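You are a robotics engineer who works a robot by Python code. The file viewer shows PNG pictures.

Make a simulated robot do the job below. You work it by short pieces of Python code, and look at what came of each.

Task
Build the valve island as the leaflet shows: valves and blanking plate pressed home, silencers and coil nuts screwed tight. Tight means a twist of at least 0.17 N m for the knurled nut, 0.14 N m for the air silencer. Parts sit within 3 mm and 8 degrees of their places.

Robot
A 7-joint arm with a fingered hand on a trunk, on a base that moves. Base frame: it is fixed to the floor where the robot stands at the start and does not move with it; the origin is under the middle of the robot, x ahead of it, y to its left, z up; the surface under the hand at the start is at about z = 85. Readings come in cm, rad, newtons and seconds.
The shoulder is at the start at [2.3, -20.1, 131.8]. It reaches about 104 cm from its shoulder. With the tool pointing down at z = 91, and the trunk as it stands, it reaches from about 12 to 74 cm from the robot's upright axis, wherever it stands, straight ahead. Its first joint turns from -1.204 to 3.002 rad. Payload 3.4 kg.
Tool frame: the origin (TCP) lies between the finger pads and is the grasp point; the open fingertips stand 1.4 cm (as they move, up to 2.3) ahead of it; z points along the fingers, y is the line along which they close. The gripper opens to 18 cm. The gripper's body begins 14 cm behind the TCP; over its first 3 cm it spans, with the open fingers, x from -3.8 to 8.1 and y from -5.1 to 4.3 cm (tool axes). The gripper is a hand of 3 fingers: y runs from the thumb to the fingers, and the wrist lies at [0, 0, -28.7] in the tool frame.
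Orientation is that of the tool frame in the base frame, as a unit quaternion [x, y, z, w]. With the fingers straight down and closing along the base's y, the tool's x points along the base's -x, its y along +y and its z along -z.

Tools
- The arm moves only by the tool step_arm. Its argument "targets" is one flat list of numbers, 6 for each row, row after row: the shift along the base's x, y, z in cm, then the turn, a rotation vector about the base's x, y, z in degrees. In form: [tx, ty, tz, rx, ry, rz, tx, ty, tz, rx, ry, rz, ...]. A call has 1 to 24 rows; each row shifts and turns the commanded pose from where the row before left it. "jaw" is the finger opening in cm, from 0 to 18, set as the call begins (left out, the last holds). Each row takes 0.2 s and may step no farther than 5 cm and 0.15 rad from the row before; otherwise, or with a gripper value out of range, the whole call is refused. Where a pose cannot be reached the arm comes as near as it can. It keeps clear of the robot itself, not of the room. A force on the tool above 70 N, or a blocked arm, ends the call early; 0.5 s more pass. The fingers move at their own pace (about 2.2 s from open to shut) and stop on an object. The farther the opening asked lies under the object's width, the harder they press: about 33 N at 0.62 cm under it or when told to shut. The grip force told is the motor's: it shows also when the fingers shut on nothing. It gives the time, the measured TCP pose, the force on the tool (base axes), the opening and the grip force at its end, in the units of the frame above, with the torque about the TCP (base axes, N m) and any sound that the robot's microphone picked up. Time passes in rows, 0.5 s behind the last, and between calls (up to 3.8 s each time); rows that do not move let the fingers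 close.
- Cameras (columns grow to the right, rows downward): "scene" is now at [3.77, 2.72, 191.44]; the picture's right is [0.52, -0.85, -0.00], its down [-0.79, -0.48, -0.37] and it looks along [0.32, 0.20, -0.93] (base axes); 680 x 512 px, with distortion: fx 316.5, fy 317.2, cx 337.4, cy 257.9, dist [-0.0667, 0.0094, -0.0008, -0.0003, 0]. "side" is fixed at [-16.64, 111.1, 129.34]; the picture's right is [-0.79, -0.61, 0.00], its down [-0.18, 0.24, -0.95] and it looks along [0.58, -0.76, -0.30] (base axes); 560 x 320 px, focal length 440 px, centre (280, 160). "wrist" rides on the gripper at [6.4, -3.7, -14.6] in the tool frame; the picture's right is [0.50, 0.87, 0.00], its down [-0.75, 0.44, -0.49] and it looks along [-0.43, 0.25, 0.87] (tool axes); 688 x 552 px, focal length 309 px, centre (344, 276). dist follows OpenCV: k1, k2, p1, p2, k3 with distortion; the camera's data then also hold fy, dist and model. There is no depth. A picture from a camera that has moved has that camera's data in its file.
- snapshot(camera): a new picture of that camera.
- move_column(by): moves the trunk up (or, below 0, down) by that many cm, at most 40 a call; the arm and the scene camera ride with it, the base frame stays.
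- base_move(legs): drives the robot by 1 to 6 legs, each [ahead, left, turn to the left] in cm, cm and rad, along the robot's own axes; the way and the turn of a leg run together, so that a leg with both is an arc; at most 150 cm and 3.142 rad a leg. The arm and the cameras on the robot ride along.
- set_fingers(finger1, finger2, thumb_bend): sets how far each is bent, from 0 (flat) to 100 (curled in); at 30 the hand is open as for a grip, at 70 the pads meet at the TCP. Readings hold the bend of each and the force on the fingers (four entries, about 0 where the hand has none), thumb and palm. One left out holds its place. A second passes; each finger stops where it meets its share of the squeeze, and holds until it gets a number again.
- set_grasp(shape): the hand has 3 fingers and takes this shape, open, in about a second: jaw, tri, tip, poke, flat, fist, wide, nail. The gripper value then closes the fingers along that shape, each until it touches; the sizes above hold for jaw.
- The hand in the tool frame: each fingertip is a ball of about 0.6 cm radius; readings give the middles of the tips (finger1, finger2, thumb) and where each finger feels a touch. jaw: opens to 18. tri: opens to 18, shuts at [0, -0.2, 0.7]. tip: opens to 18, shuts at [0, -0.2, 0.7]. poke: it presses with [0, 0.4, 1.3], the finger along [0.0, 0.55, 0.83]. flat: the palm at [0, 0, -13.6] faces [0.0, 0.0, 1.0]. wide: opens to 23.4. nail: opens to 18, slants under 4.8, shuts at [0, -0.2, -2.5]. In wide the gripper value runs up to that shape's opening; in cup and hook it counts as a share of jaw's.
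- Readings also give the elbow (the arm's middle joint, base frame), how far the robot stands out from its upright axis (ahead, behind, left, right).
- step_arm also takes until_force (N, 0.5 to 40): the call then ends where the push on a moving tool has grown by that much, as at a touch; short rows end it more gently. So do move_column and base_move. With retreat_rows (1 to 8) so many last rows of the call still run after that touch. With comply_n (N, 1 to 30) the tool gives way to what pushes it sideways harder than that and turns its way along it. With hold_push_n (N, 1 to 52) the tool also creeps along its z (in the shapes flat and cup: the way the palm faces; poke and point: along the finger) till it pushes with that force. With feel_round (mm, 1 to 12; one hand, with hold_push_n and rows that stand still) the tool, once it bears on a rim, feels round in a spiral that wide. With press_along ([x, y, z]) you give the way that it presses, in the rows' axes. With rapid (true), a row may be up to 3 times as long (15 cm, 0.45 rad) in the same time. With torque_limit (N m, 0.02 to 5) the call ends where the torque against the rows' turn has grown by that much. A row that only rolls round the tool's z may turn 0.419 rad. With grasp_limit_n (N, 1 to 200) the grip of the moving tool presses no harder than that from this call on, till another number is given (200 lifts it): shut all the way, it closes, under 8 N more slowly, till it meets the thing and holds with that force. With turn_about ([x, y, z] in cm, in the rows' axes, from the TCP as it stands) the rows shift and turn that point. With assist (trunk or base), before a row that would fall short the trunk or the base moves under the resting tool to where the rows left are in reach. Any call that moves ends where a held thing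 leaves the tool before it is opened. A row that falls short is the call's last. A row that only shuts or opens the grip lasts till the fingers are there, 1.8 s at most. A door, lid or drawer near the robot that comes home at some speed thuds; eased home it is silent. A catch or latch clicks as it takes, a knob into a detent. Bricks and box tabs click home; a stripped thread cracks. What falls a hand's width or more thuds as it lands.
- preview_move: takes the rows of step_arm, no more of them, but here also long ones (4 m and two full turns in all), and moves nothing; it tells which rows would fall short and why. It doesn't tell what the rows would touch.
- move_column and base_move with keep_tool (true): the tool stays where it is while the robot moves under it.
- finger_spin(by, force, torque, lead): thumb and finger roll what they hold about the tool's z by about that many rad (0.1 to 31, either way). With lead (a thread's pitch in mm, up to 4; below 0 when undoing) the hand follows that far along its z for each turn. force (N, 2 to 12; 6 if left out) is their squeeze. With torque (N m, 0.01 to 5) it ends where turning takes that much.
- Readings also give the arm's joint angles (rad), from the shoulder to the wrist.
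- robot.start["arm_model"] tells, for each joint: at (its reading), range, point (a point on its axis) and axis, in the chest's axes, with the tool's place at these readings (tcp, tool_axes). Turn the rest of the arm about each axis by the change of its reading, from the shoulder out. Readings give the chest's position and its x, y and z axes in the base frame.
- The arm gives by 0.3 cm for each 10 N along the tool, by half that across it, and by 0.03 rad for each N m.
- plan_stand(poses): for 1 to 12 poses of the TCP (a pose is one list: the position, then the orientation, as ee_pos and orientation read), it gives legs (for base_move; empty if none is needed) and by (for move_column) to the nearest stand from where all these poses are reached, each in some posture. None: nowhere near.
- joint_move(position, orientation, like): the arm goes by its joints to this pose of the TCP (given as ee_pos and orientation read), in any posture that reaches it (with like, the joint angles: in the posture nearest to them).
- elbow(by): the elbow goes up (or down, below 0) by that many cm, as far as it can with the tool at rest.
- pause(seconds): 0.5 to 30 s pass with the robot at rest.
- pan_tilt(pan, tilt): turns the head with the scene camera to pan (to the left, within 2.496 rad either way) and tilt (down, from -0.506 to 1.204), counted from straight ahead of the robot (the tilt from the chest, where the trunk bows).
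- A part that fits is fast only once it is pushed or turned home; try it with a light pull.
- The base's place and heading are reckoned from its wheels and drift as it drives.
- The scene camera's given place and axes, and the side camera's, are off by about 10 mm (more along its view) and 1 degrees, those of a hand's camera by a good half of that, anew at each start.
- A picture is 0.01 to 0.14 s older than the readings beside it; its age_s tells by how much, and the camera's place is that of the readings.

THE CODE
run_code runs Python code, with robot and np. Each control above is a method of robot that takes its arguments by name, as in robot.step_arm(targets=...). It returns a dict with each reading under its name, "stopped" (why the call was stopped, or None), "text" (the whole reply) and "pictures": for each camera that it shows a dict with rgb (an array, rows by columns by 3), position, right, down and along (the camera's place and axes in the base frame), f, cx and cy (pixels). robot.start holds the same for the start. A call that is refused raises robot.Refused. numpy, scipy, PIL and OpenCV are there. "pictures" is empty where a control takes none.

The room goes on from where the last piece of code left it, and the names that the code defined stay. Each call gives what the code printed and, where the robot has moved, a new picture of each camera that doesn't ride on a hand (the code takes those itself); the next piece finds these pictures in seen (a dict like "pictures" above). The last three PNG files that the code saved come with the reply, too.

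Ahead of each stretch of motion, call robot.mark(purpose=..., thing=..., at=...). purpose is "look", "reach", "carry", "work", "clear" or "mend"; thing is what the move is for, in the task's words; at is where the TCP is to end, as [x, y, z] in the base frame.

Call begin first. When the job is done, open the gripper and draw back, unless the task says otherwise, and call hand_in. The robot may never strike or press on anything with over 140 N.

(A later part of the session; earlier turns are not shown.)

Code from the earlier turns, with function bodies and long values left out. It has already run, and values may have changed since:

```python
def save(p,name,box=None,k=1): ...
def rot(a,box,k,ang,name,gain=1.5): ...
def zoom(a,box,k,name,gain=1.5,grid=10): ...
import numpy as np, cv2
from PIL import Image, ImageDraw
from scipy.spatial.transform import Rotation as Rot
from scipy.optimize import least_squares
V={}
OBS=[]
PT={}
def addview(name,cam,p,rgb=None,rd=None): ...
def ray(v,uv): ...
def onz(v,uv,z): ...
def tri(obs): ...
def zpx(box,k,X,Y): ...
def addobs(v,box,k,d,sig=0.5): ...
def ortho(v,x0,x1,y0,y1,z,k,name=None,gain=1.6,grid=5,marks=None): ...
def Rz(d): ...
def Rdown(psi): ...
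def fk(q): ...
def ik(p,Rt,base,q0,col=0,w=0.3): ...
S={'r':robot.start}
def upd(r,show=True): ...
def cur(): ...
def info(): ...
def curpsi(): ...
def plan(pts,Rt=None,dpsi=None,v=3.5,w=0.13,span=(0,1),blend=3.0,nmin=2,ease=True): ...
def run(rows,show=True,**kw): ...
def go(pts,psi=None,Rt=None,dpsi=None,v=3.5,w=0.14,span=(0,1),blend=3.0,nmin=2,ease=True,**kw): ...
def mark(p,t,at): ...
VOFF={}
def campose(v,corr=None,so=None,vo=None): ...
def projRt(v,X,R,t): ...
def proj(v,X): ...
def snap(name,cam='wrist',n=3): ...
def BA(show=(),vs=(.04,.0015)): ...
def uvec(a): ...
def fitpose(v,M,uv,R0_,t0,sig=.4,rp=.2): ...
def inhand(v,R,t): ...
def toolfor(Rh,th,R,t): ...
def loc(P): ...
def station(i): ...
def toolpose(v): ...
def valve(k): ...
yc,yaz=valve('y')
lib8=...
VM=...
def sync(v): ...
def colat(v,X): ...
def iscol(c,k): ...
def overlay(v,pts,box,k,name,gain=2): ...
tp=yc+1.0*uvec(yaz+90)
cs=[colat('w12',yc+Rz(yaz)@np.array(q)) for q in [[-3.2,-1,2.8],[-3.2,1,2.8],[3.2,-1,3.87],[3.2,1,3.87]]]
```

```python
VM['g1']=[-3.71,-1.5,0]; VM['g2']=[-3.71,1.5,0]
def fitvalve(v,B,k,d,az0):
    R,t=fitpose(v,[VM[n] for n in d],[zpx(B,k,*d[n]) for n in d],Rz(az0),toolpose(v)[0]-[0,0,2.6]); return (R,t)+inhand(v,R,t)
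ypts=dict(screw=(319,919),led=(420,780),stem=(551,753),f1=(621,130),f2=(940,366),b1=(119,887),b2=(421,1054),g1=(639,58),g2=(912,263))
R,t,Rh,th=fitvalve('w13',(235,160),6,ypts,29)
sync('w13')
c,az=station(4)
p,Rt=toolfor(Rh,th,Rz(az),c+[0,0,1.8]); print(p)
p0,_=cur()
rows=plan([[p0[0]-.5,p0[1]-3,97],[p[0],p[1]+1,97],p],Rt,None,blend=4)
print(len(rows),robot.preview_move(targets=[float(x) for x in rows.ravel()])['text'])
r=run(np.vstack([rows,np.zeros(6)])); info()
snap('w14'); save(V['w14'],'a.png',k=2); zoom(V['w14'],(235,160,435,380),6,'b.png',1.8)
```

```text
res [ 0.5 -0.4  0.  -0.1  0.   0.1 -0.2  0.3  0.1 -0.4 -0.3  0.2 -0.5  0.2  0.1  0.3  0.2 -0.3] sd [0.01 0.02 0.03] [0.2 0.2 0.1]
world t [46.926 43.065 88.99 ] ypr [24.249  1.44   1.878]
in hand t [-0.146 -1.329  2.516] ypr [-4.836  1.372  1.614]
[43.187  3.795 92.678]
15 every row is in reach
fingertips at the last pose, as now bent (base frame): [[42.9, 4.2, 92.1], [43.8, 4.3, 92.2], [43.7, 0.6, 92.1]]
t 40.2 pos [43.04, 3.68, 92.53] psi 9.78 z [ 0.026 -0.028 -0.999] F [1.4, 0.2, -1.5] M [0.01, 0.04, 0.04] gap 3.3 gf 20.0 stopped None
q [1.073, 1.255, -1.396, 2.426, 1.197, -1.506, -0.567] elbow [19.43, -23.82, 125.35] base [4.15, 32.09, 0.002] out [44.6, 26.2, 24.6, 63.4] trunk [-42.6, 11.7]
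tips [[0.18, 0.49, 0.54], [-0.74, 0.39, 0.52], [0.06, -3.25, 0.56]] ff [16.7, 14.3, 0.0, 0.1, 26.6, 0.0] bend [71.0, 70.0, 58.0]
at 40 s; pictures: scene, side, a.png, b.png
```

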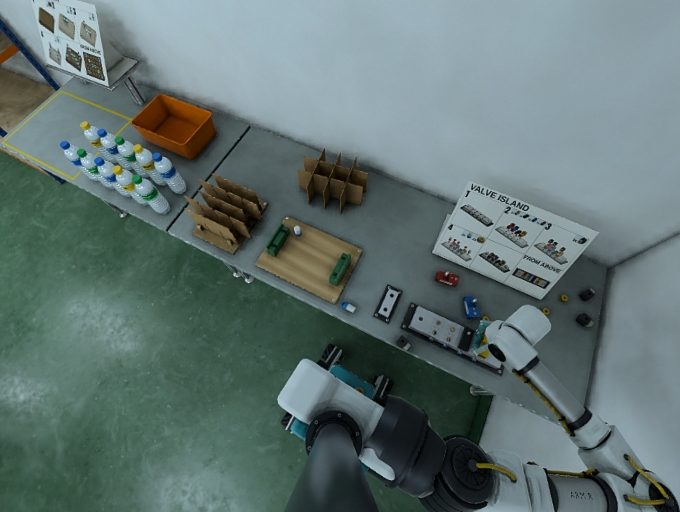

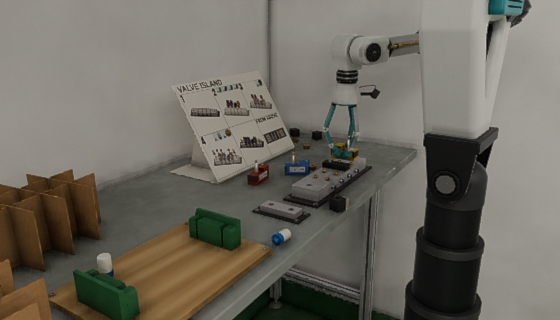

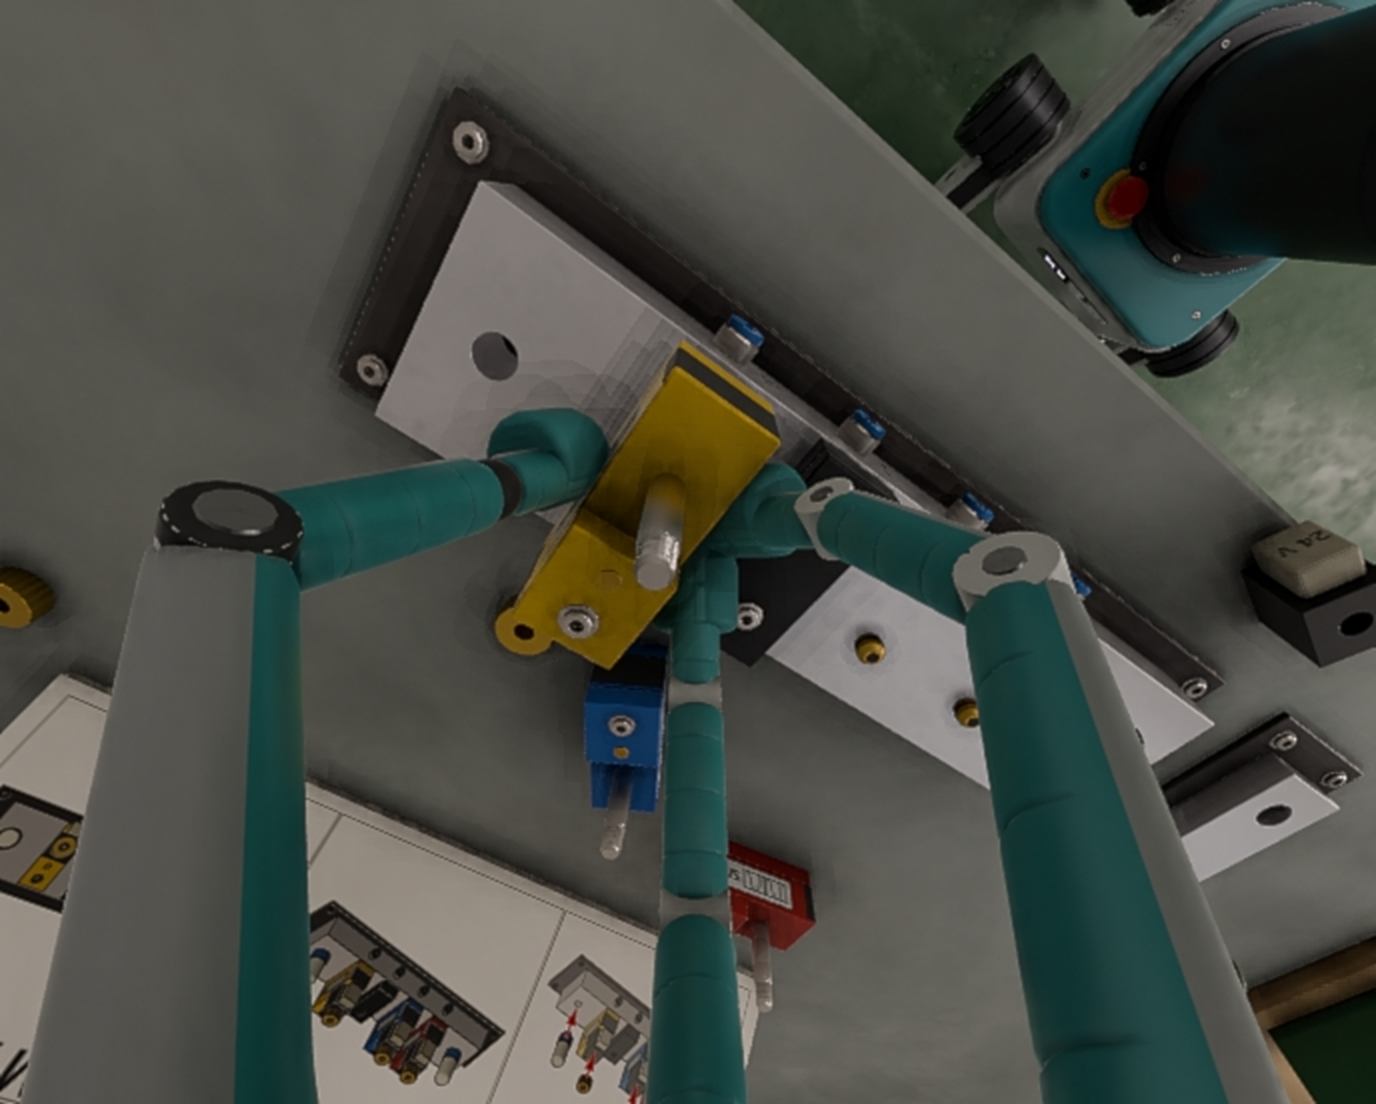

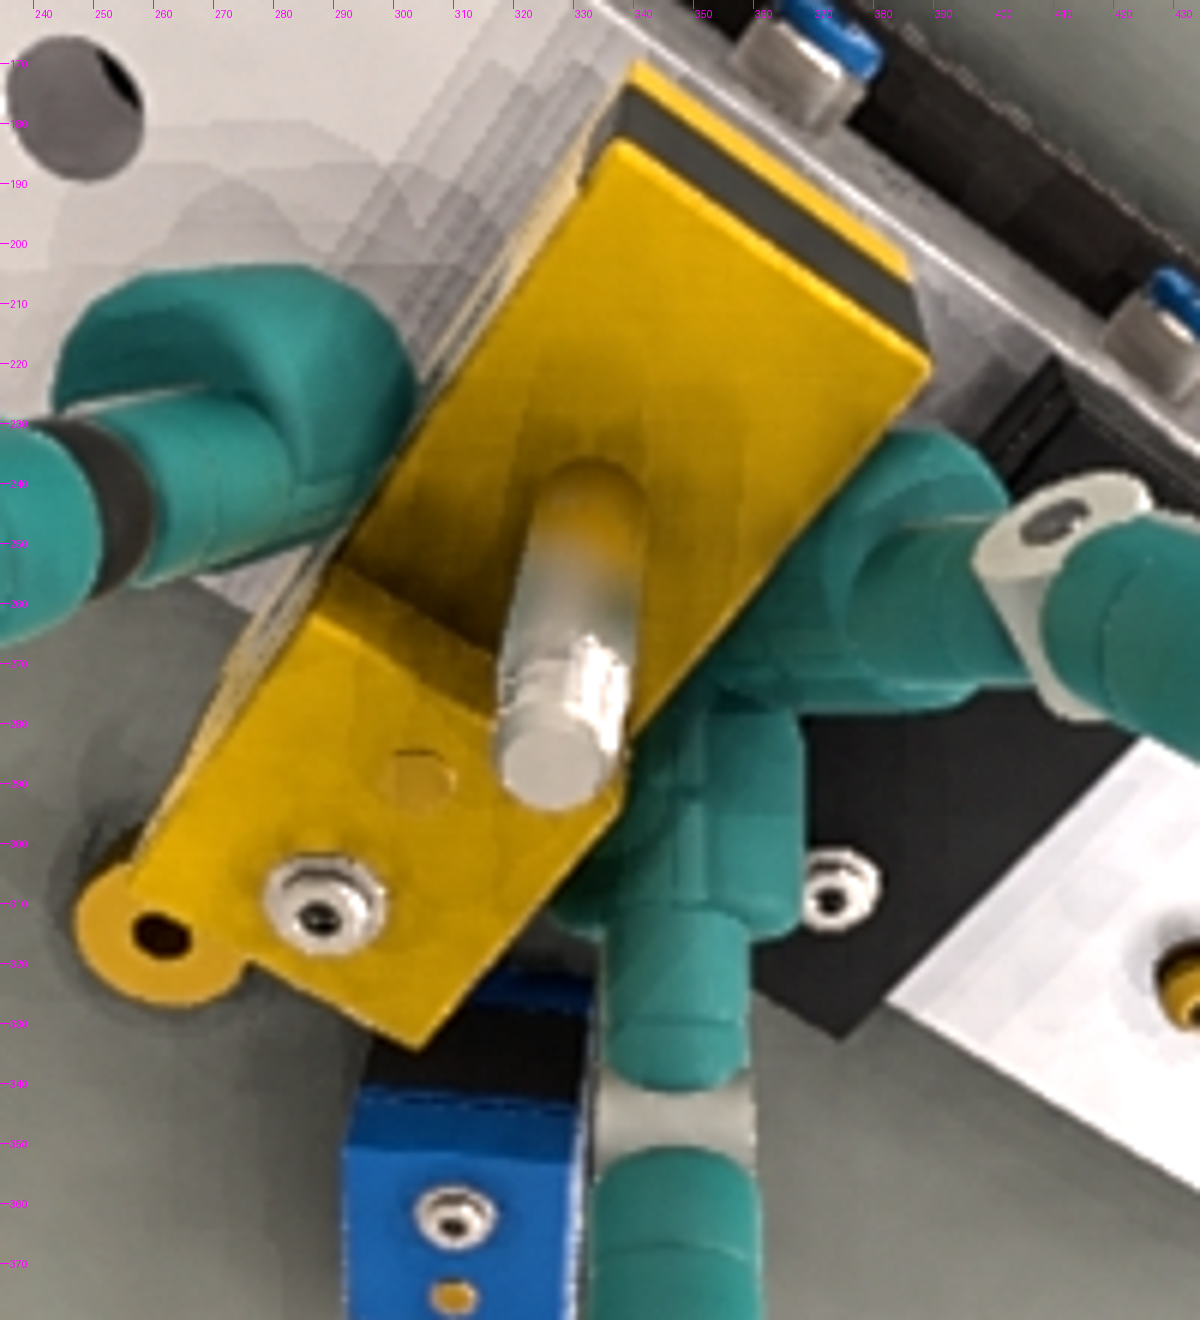

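```python
lib9=r'''
def dark(v,uv,rad,th=.45):
    g=V[v]['rgb'].astype(float).max(2); k=4; R=int(np.ceil(rad*2.2))+1; u=np.round(uv).astype(int)
    if u[0]<R or u[1]<R or u[0]>=g.shape[1]-R or u[1]>=g.shape[0]-R: return None
    w=cv2.resize(g[u[1]-R:u[1]+R+1,u[0]-R:u[0]+R+1],None,fx=k,fy=k,interpolation=cv2.INTER_CUBIC)
    yy,xx=np.mgrid[:w.shape[0],:w.shape[1]]; X=(xx+.5)/k-.5+u[0]-R; Y=(yy+.5)/k-.5+u[1]-R
    d=np.hypot(X-uv[0],Y-uv[1]); ws=cv2.GaussianBlur(w,(0,0),k*rad*.3)
    i=np.unravel_index(np.argmin(np.where(d<rad*.9,ws,1e9)),w.shape); c=np.array([X[i],Y[i]])
    for it in range(2):
        d=np.hypot(X-c[0],Y-c[1]); lo=np.median(w[d<rad*.5]); hi=np.median(w[(d>rad*1.25)&(d<rad*1.6)])
        n,l=cv2.connectedComponents(((w<lo+th*(hi-lo))&(d<rad*1.6)).astype(np.uint8))
        if l[i]==0: return None
        m=l==l[i]; c=np.array([X[m].mean(),Y[m].mean()])
    return c
def autoobs(v,names,B=None,k=None,sig=.3):
    out=[]
    for n,rough in names.items():
        rc=.68 if n in('hL','hR') else .72 if n.startswith('ho') else .5 if n.startswith('coil') else .38 if n.startswith('nut') else .19
        X=PT[n]; Rv,tv=campose(v); rad=rc*V[v]['f']/((X-tv)@Rv[:,2])
        u0=proj(v,X) if rough is None else zpx(B or (0,0),k or 2,*rough)
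        u=dark(v,u0,rad)
        if u is None: print(n,'not found'); continue
        OBS[:]=[o for o in OBS if not(o[0]==v and o[1]==n)]; OBS.append((v,n,u,sig)); out.append((n,(u-u0).round(1).tolist()))
    print(out)
def locview(v,names=None):
    ob=[o for o in OBS if o[0]==v and o[1] in PT and (names is None or o[1] in names)]
    X=np.array([PT[o[1]] for o in ob]); uv=np.array([o[2] for o in ob]); s=np.array([o[3] for o in ob])
    def f(x): return np.r_[((projRt(V[v],X,*campose(v,vo={v:x}))-uv)/s[:,None]).ravel(),x/np.repeat([.15,.003],3)]
    r=least_squares(f,np.zeros(6),loss='soft_l1',f_scale=2); VOFF[v]=r.x
    print('view off',r.x,[(o[1],round(float(np.linalg.norm(proj(v,PT[o[1]])-o[2])),1)) for o in ob])
def correction(v,R,t,Rg,tg):
    p,Rt=toolpose(v); Q=Rg@R.T; return tg+Q@(p-t)-p, np.degrees(Rot.from_matrix(Q).as_rotvec())
'''
exec(lib9)
autoobs('w14',dict(FR=(469,142),BR=(369,371),s2b=(872,656),FL=(1197,689),coil1=(1356,624),honear=(1273,815),hs3=(1287,742),hs4=(1338,780),nut1=(524,632),bscrew=(621,728)))
addobs('w14',(235,160),6,dict(hR=(75,108),bled=(454,1297)),.3)
BA(['hR','FR','BR','s2b','nut1','coil1','bscrew','bled'],vs=(.08,.002))
R,t,Rh,th=fitvalve('w14',(235,160),6,dict(screw=(318,919),led=(418,780),stem=(551,765),f1=(617,135),f2=(936,369),b2=(420,1054),g1=(636,58),g2=(908,262)),5)
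c,az=station(4); print(loc(t),az); dp,dr=correction('w14',R,t,Rz(az),c+[0,0,1.0]); print(dp,dr)
```

```text
coil1 not found
Traceback (most recent call last):
  File "code35", line 36, in <module>
    autoobs('w14',dict(FR=(469,142),BR=(369,371),s2b=(872,656),FL=(1197,689),coil1=(1356,624),honear=(1273,815),hs3=(1287,742),hs4=(1338,780),nut1=(524,632),bscrew=(621,728)))
    ~~~~~~~^^^^^^^^^^^^^^^^^^^^^^^^^^^^^^^^^^^^^^^^^^^^^^^^^^^^^^^^^^^^^^^^^^^^^^^^^^^^^^^^^^^^^^^^^^^^^^^^^^^^^^^^^^^^^^^^^^^^^^^^^^^^^^^^^^^^^^^^^^^^^^^^^^^^^^^^^^^^^^^^^^^^
KeyError: 'hs3'
at 40 s; pictures: none, as the robot has not moved
```

```python
autoobs('w14',dict(FR=(469,142),BR=(369,371),s2b=(872,656),FL=(1197,689),honear=(1273,815),hs4=(1338,780),nut1=(524,632),bscrew=(621,728)))
addobs('w14',(235,160),6,dict(hR=(75,108),bled=(454,1297)),.3); addobs('w14',(0,0),2,dict(coil1=(1356,624)),.5)
BA(['hR','FR','BR','s2b','nut1','coil1','bscrew','bled'],vs=(.08,.002))
R,t,Rh,th=fitvalve('w14',(235,160),6,dict(screw=(318,919),led=(418,780),stem=(551,765),f1=(617,135),f2=(936,369),b2=(420,1054),g1=(636,58),g2=(908,262)),5)
c,az=station(4); print(loc(t),az); dp,dr=correction('w14',R,t,Rz(az),c+[0,0,1.0]); print(dp,dr)
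```

```text
[('FR', [-0.4, 0.0]), ('BR', [0.1, 0.5]), ('s2b', [0.4, 1.1]), ('FL', [-0.1, 1.0]), ('honear', [0.6, 0.2]), ('hs4', [-0.3, 1.2]), ('nut1', [-0.1, 0.1]), ('bscrew', [0.0, 0.6])]
wrist [-0.065 -0.284  0.353  0.008 -0.003 -0.005] sd [0.127 0.143 0.159 0.002 0.002 0.002] stands {0: array([-0.148,  0.27 ,  0.   ])} cost 39.2
hR [44.07  -3.221 88.388] [0.15 0.15 0.16] [('w0', 0.2), ('s0', 0.3), ('d0', 0.6), ('w7', 0.1), ('w14', 0.2)]
FR [40.427 -7.338 85.678] [0.15 0.15 0.17] [('w7', 0.0), ('s0', 0.1), ('w14', 0.0)]
BR [48.397 -6.663 85.679] [0.16 0.16 0.16] [('w0', 0.1), ('s0', 0.0), ('w14', 0.1)]
s2b [43.974 12.522 89.189] [0.13 0.13 0.16] [('w0', 0.2), ('s0', 0.1), ('d0', 0.2), ('w7', 0.2), ('w8', 0.2), ('w9', 0.1), ('w14', 0.2)]
nut1 [53.937  3.255 86.001] [0.15 0.15 0.17] [('w0', 0.2), ('s0', 0.3), ('d0', 0.5), ('w7', 0.8), ('w14', 0.1)]
coil1 [32.327 24.829 87.865] [0.1  0.14 0.18] [('s0', 0.2), ('d0', 0.5), ('w7', 0.1), ('w14', 0.4)]
bscrew [52.835  8.071 89.059] [0.14 0.14 0.16] [('w0', 0.2), ('s0', 0.1), ('d0', 0.2), ('w7', 0.1), ('w14', 0.1)]
bled [54.077  8.961 88.843] [0.14 0.15 0.16] [('w0', 0.1), ('s0', 0.2), ('w7', 0.2), ('w14', 0.2)]
res [ 0.4 -0.2  0.   0.3 -0.  -0.1 -0.1  0.3  0.3 -0.3 -0.6 -0.  -0.1  0.2  0.1 -0.3] sd [0.02 0.02 0.03] [0.2 0.2 0.1]
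world t [43.466  2.312 90.04 ] ypr [ 4.76   0.555 -0.841]
in hand t [-0.149 -1.38   2.526] ypr [-4.928  1.842  0.914]
[-0.16  -0.127  1.644] 4.875597854089975
[ 0.125  0.101 -0.626] [ 0.885 -0.483  0.112]
at 40 s; pictures: none, as the robot has not moved
```

```python
def heard(r): return [l for l in r['text'].split('\n') if l.startswith('heard')]
mark('work','yellow valve',cur()[0]+dp-[0,0,1.0])
r=run([np.r_[dp,dr]]+[[0,0,-0.15,0,0,0]]*13,until_force=14); print(heard(r))
snap('w15'); zoom(V['w15'],(215,140,455,380),6,'b.png',1.8)
```

```text
t 43.0 pos [43.09, 3.74, 91.27] psi 9.55 z [ 0.04  -0.017 -0.999] F [-1.6, -0.3, 1.6] M [-0.03, -0.01, -0.04] gap 3.33 gf 19.6 stopped stopped in row 11: the force on the tool changed by as much as was asked; the commanded pose now lies on the row's line, as far along as the tool got
[]
at 43 s; pictures: scene, side, b.png
```

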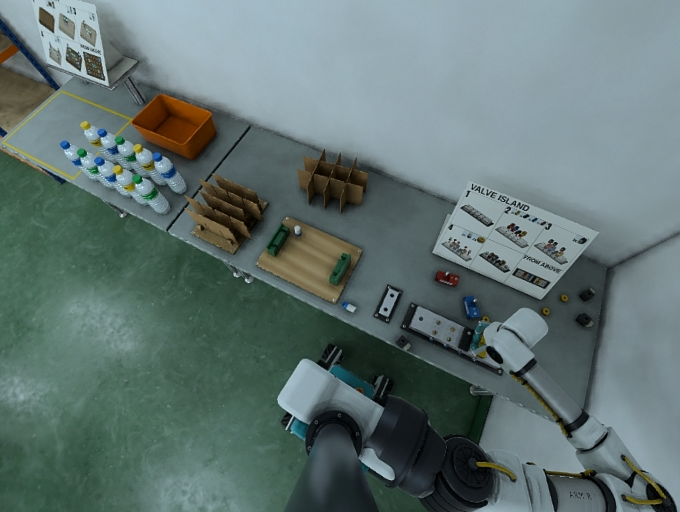

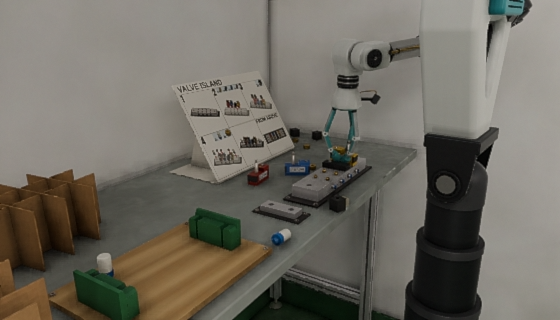

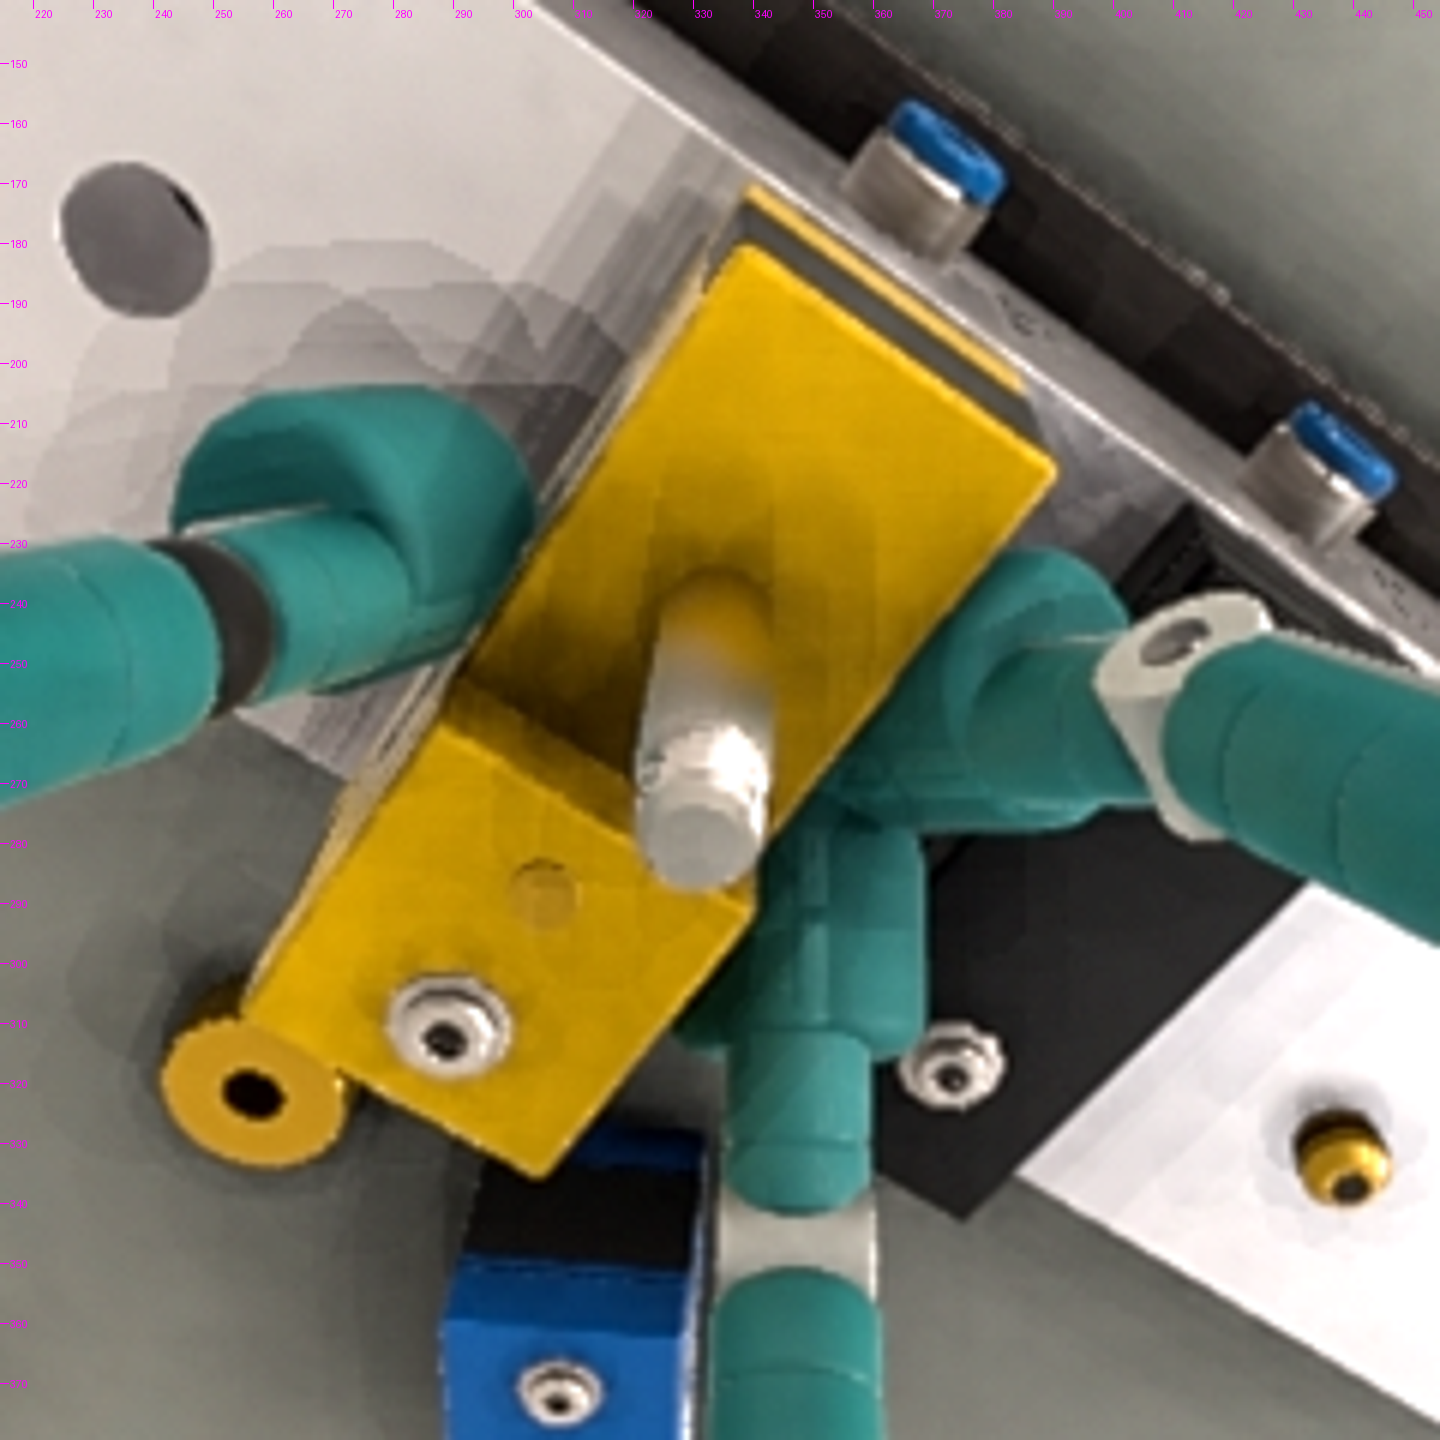

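```python
autoobs('w15',dict(FR=None,BR=None,s2b=None,nut1=None,bscrew=None,FL=None,honear=None))
addobs('w15',(215,140),6,dict(hR=(137,240)),.3)
locview('w15')
R,t,Rh,th=fitvalve('w15',(215,140),6,dict(screw=(444,1041),led=(544,893),stem=(699,848),f1=(745,240),f2=(1062,470),b2=(541,1181),g1=(750,181),g2=(1022,384)),5)
print(loc(t))
```

```text
[('FR', [1.4, 3.2]), ('BR', [1.9, 1.4]), ('s2b', [-0.5, 0.4]), ('nut1', [0.6, 0.1]), ('bscrew', [0.2, 0.1]), ('FL', [-1.1, 0.7]), ('honear', [-0.9, 0.3])]
view off [-0.087 -0.026  0.13  -0.003  0.    -0.   ] [('FR', 0.2), ('BR', 0.2), ('s2b', 0.1), ('nut1', 0.2), ('bscrew', 0.1), ('FL', 0.2), ('honear', 0.1), ('hR', 0.3)]
res [ 0.1 -0.4  0.1  0.5  0.  -0.2 -0.1  0.1  0.1  0.2 -0.2  0.2  0.1  0.1 -0.1 -0.5] sd [0.01 0.02 0.03] [0.2 0.2 0.1]
world t [43.63   2.454 88.784] ypr [ 4.508 -3.623 -0.317]
in hand t [-0.212 -1.402  2.463] ypr [-5.085 -1.462  0.844]
[0.015 0.    0.387]
at 43 s; pictures: none, as the robot has not moved
```

```python
r=run([[0,0,-0.15,0,0,0]]*10,until_force=24); print(heard(r)); info()
snap('w16'); zoom(V['w16'],(215,140,455,380),6,'b.png',1.8)
```

```text
t 45.4 pos [43.35, 3.78, 90.6] psi 9.45 z [ 0.048 -0.026 -0.998] F [-2.7, -4.1, 19.2] M [-0.27, -0.03, -0.07] gap 3.45 gf 20.3 stopped None
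['heard: snap']
q [1.025, 1.25, -1.414, 2.405, 1.122, -1.461, -0.564] elbow [19.55, -23.53, 124.46] base [4.16, 32.08, 0.002] out [44.7, 26.2, 24.6, 63.2] trunk [-42.7, 11.5]
tips [[0.09, 0.55, 0.49], [-0.57, 0.45, 0.24], [0.08, -3.09, 0.68]] ff [0.1, 0.1, 0.0, 0.0, 24.4, 0.0] bend [71.0, 70.0, 57.0]
at 45 s; pictures: scene, side, b.png
```

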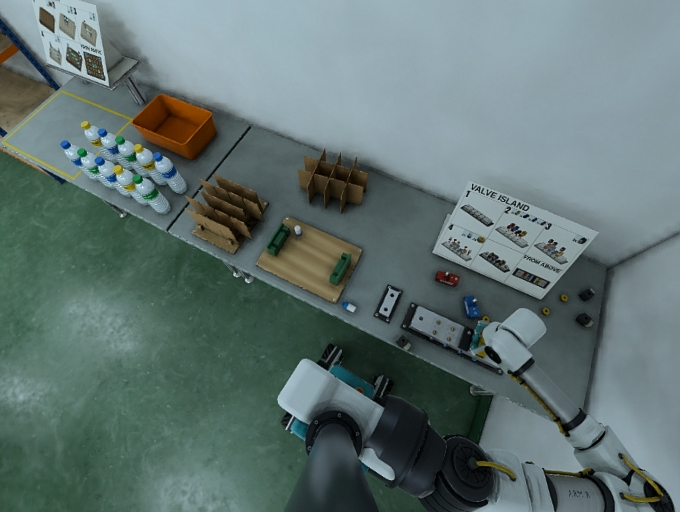

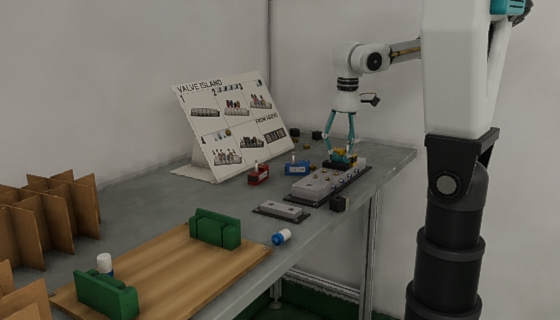

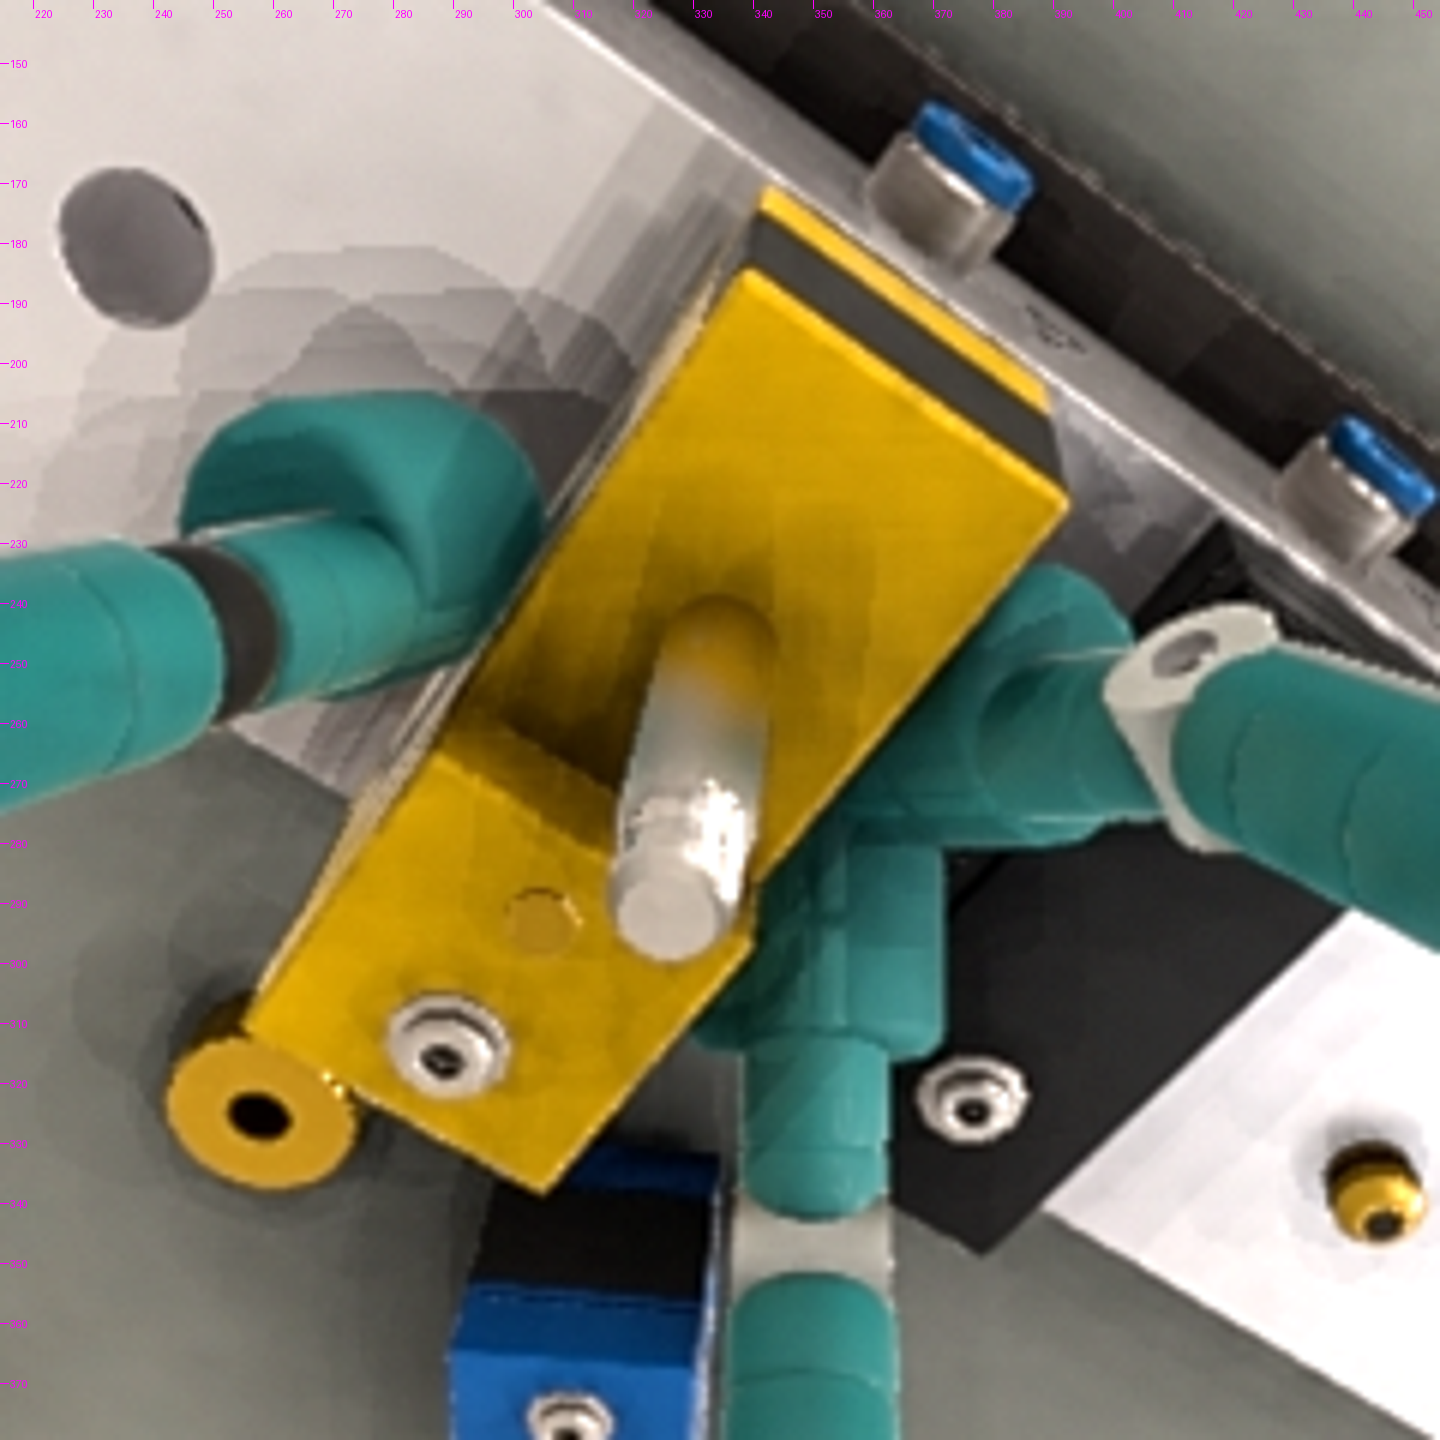

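```python
autoobs('w16',dict(FR=None,BR=None,s2b=None,nut1=None,bscrew=None,FL=None,honear=None))
addobs('w16',(215,140),6,dict(hR=(137,247)),.3)
locview('w16')
R,t,Rh,th=fitvalve('w16',(215,140),6,dict(screw=(441,1061),led=(542,924),stem=(669,917),f1=(748,265),f2=(1074,506),b2=(544,1197),g1=(765,182),g2=(1048,392)),5)
print(loc(t))
rc,raz=valve('r'); print(rc,raz)
if abs(loc(t)[2])<.15:
    tp=rc+1.1*uvec(raz+90); p,_=cur()
    mark('clear','yellow valve',p+[0,0,6])
    run([[0,0,.35,0,0,0],[0,0,.35,0,0,0],[0]*6],jaw=6.2)
    mark('reach','red valve',[tp[0],tp[1],87.6]); p,_=cur()
    r=go([[p[0],p[1]-.3,100],[tp[0]-2,tp[1]-2,100],[tp[0],tp[1],95]],psi=raz,span=(.17,1),blend=4,jaw=7,w=.148); info()
    snap('w17'); save(V['w17'],'a.png',k=2); zoom(V['w17'],(275,145,395,285),8,'b.png',2)
```

```text
[('FR', [-0.1, -0.4]), ('BR', [0.3, -0.4]), ('s2b', [-0.4, -0.6]), ('nut1', [-0.1, -0.7]), ('bscrew', [-0.2, -0.4]), ('FL', [-0.5, -0.4]), ('honear', [-0.5, -0.7])]
view off [ 0.018  0.031  0.049 -0.     0.001  0.   ] [('FR', 0.2), ('BR', 0.2), ('s2b', 0.1), ('nut1', 0.2), ('bscrew', 0.2), ('FL', 0.1), ('honear', 0.2), ('hR', 0.4)]
res [ 0.2 -0.  -0.1  0.   0.2  0.1 -0.5  0.3  0.1 -0.4 -0.5  0.1  0.5  0.4  0.  -0.4] sd [0.01 0.02 0.03] [0.2 0.2 0.1]
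world t [43.624  2.443 88.489] ypr [ 4.655  0.044 -0.185]
in hand t [-0.06  -1.284  2.167] ypr [-4.754  2.627  1.477]
[ 0.009 -0.009  0.093]
[60.406 21.138 84.92 ] -78.85383494784581
t 46.5 pos [43.2, 3.62, 90.58] psi 9.89 z [ 0.037 -0.011 -0.999] F [-1.4, -4.5, 0.1] M [-0.01, 0.05, -0.03] gap 6.53 gf 0.1 stopped None
t 50.1 pos [61.48, 21.61, 94.8] psi -78.88 z [-0.005  0.004 -1.   ] F [0.3, 0.1, 0.6] M [-0.02, -0.01, 0.0] gap 7.06 gf 0.0 stopped None
q [1.213, 0.579, -1.312, 1.791, 1.283, -1.684, 0.96] elbow [37.96, -6.42, 120.88] base [4.16, 32.08, 0.002] out [63.6, 26.2, 24.6, 46.5] trunk [-42.7, 11.5]
tips [[3.64, 1.98, 0.69], [-3.63, 2.07, 0.78], [0.06, -4.2, 0.74]] ff [0.0, 0.1, 0.0, 0.0, 0.0, 0.0] bend [54.0, 54.0, 54.0]
at 50 s; pictures: scene, side, a.png, b.png
```

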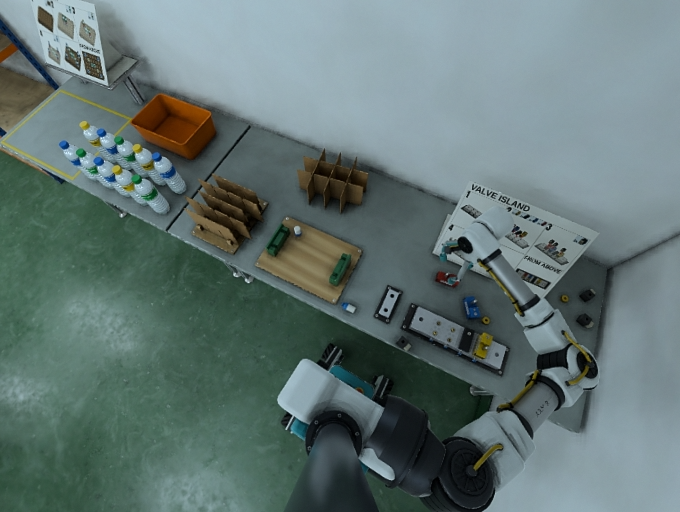

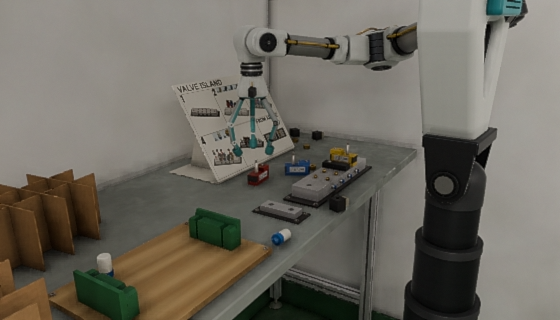

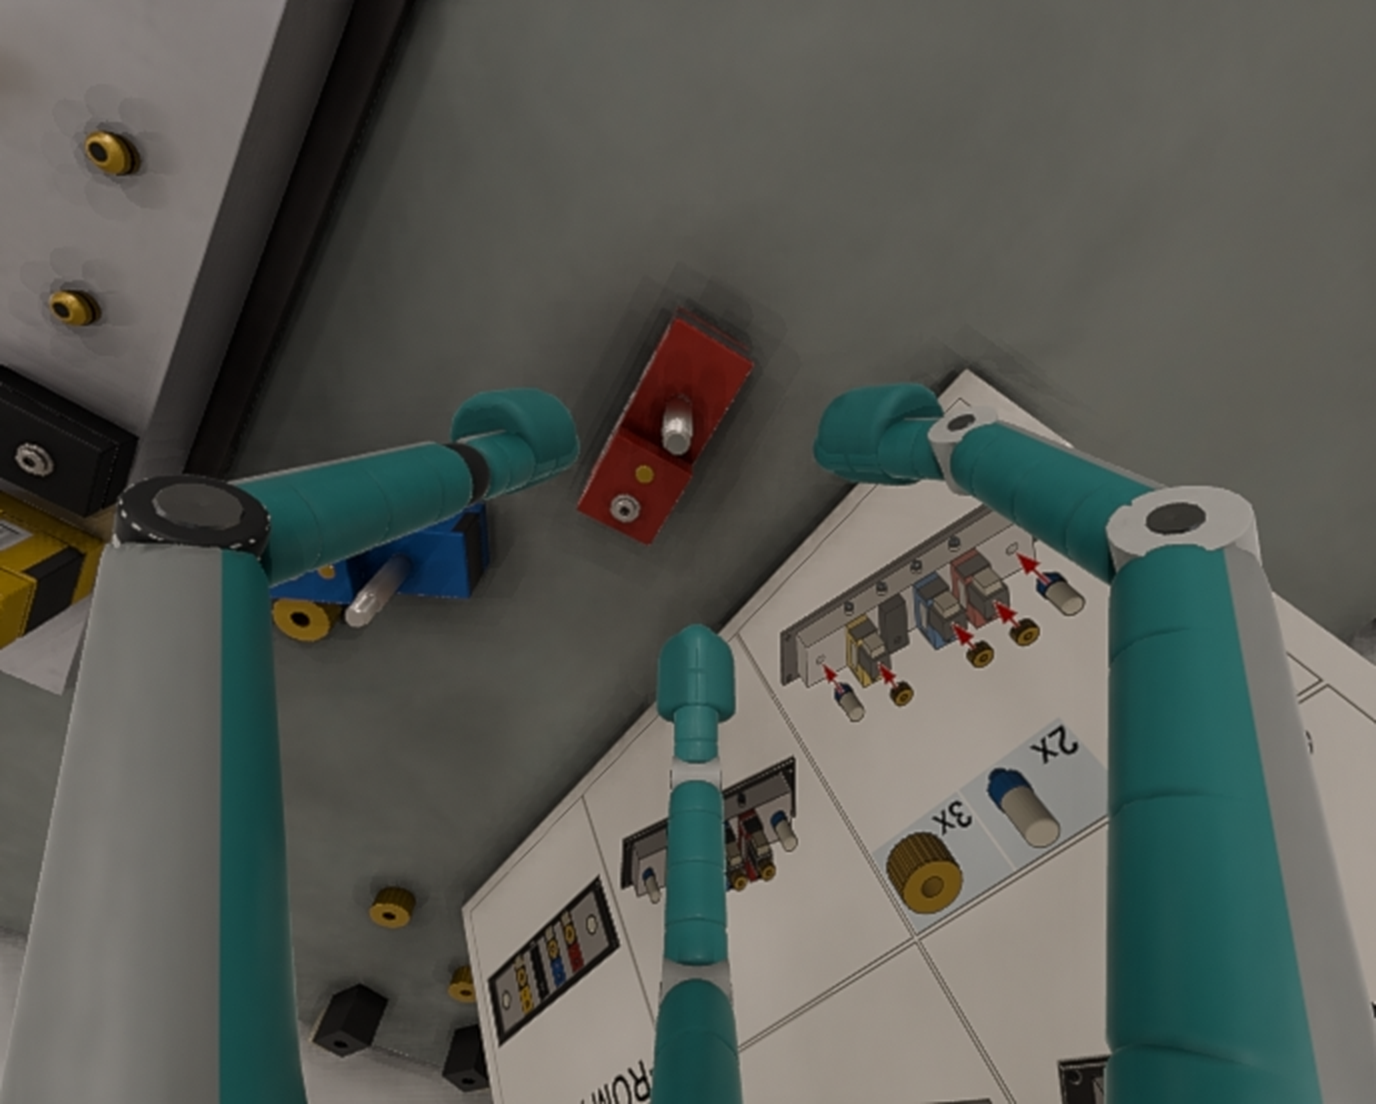

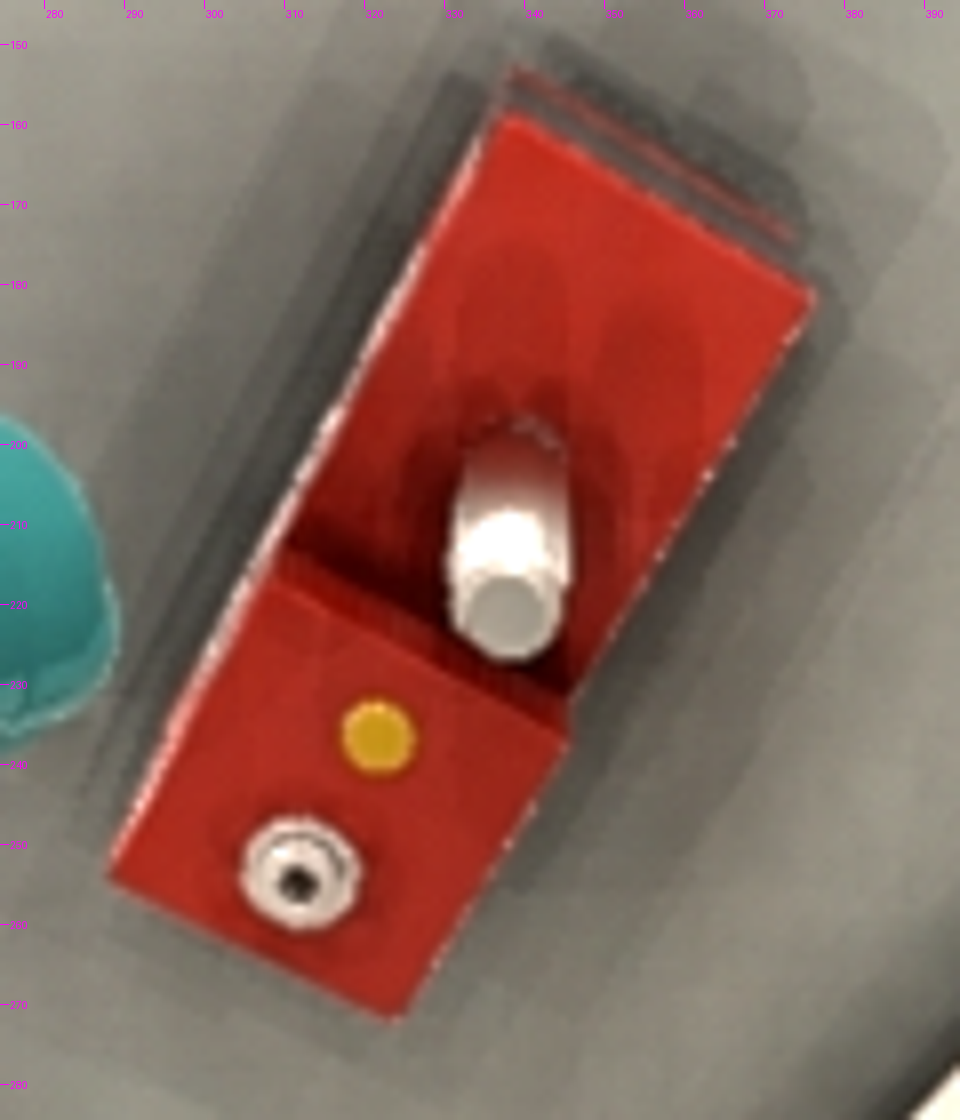

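```python
addobs('w17',(275,145),8,dict(rscrew=(298,884),rled=(378,736),rstem=(504,612)),.3)
autoobs('w17',dict(s1b=(97,152),s2b=(61,310),nut1=(303,619),nut2=(389,916)))
addobs('w17',(0,0),2,dict(coil2=(341,1044),coil3=(467,1075),bled=(326,572)),.7)
zoom(V['s2'],(530,275,610,340),14,'c.png',2)
BA(['rscrew','rstem','s1b','s2b','nut1','nut2','coil2','bled'],vs=(.08,.002))
def grabvalve(k,name,vn):
    c,a=valve(k); tp=c+1.1*uvec(a+90)
    go([[tp[0],tp[1],87.6]],psi=a,v=2.2,jaw=6.8)
    snap(vn+'a')
    cs=[colat(vn+'a',c+Rz(a)@np.array(q)) for q in [[-3.2,-1,2.8],[-3.2,1,2.8],[3.2,-1,3.87],[3.2,1,3.87]]]; print(cs)
    if all(iscol(x,k) for x in cs):
        run([[0]*6]*5,jaw=0,grasp_limit_n=20); info()
        if S['r']['grasp_force']>15:
            mark('carry',name,station(dict(r=1,b=2)[k])[0]+[0,1.3,2.5])
            p,_=cur(); go([p+[0,0,4]],v=1.6); info()
    snap(vn); zoom(V[vn],(235,160,435,380),6,'b.png',1.8)
sync('w17'); grabvalve('r','red valve','w18')
```

```text
[('s1b', [0.6, 0.1]), ('s2b', [0.1, 0.1]), ('nut1', [-1.3, 0.1]), ('nut2', [0.0, 0.1])]
wrist [-0.111 -0.248  0.373  0.007 -0.004 -0.006] sd [0.065 0.094 0.142 0.002 0.002 0.002] stands {0: array([-0.129,  0.294,  0.001])} cost 44.9
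rscrew [61.036 18.536 89.032] [0.06 0.06 0.16] [('w0', 0.1), ('s0', 0.1), ('d0', 0.6), ('w1', 0.1), ('w7', 0.3), ('w17', 0.1)]
rstem [60.257 22.348 91.624] [0.06 0.06 0.16] [('w0', 0.1), ('s0', 0.7), ('d0', 0.6), ('w1', 0.2), ('w17', 0.2)]
s1b [43.639 17.514 89.144] [0.06 0.06 0.16] [('w0', 0.4), ('s0', 0.4), ('d0', 0.6), ('w7', 0.3), ('w17', 0.0)]
s2b [44.07  12.534 89.153] [0.06 0.06 0.16] [('w0', 0.2), ('s0', 0.1), ('d0', 0.2), ('w7', 0.2), ('w8', 0.2), ('w9', 0.1), ('w14', 0.2), ('w15', 0.0), ('w16', 0.1), ('w17', 0.0)]
nut1 [54.06   3.259 85.956] [0.07 0.06 0.16] [('w0', 0.2), ('s0', 0.3), ('d0', 0.5), ('w7', 0.8), ('w14', 0.1), ('w15', 0.1), ('w16', 0.1), ('w17', 0.0)]
nut2 [ 68.088 -14.594  85.958] [0.1  0.1  0.16] [('w0', 0.2), ('s0', 0.2), ('d0', 0.4), ('w17', 0.0)]
coil2 [ 71.993 -27.267  87.747] [0.14 0.14 0.19] [('w0', 0.1), ('d0', 0.4), ('w17', 0.2)]
bled [54.18   8.969 88.829] [0.06 0.06 0.16] [('w0', 0.1), ('s0', 0.2), ('w7', 0.2), ('w14', 0.2), ('w17', 0.3)]
t 51.7 pos [61.48, 21.58, 87.77] psi -78.80 z [-0.001 -0.004 -1.   ] F [0.1, 0.0, -0.5] M [0.0, 0.0, 0.01] gap 6.82 gf 0.1 stopped None
[array([87.667, 22.   , 15.222]), array([84.778, 21.556, 14.667]), array([76.   , 18.444, 11.889]), array([74.667, 17.778, 11.778])]
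t 55.4 pos [61.59, 21.35, 87.63] psi -78.80 z [ 0.002 -0.004 -1.   ] F [0.5, -0.1, -0.1] M [-0.01, 0.0, 0.0] gap 3.15 gf 19.9 stopped None
q [1.119, 0.565, -1.363, 1.73, 1.175, -1.585, 0.927] elbow [36.83, -6.0, 117.51] base [4.16, 32.08, 0.002] out [62.5, 26.2, 24.7, 46.0] trunk [-42.7, 11.5]
tips [[0.62, 0.54, 0.35], [-0.3, 0.56, 0.49], [-0.01, -3.12, 0.73]] ff [15.0, 18.9, 0.0, 0.0, 24.9, 0.1] bend [70.0, 71.0, 58.0]
t 56.8 pos [61.61, 21.32, 91.67] psi -78.80 z [ 0.002 -0.004 -1.   ] F [-0.6, 1.0, -2.2] M [0.03, -0.02, -0.02] gap 3.34 gf 19.9 stopped None
q [1.175, 0.579, -1.342, 1.773, 1.234, -1.639, 0.948] elbow [37.77, -6.45, 119.5] base [4.16, 32.08, 0.002] out [62.5, 26.2, 24.7, 46.5] trunk [-42.7, 11.5]
tips [[0.6, 0.36, 0.38], [-0.26, 0.41, 0.46], [0.03, -3.37, 0.64]] ff [14.7, 17.9, 0.0, 0.0, 26.4, 0.0] bend [70.0, 71.0, 57.0]
at 57 s; pictures: scene, side, c.png, b.png
```

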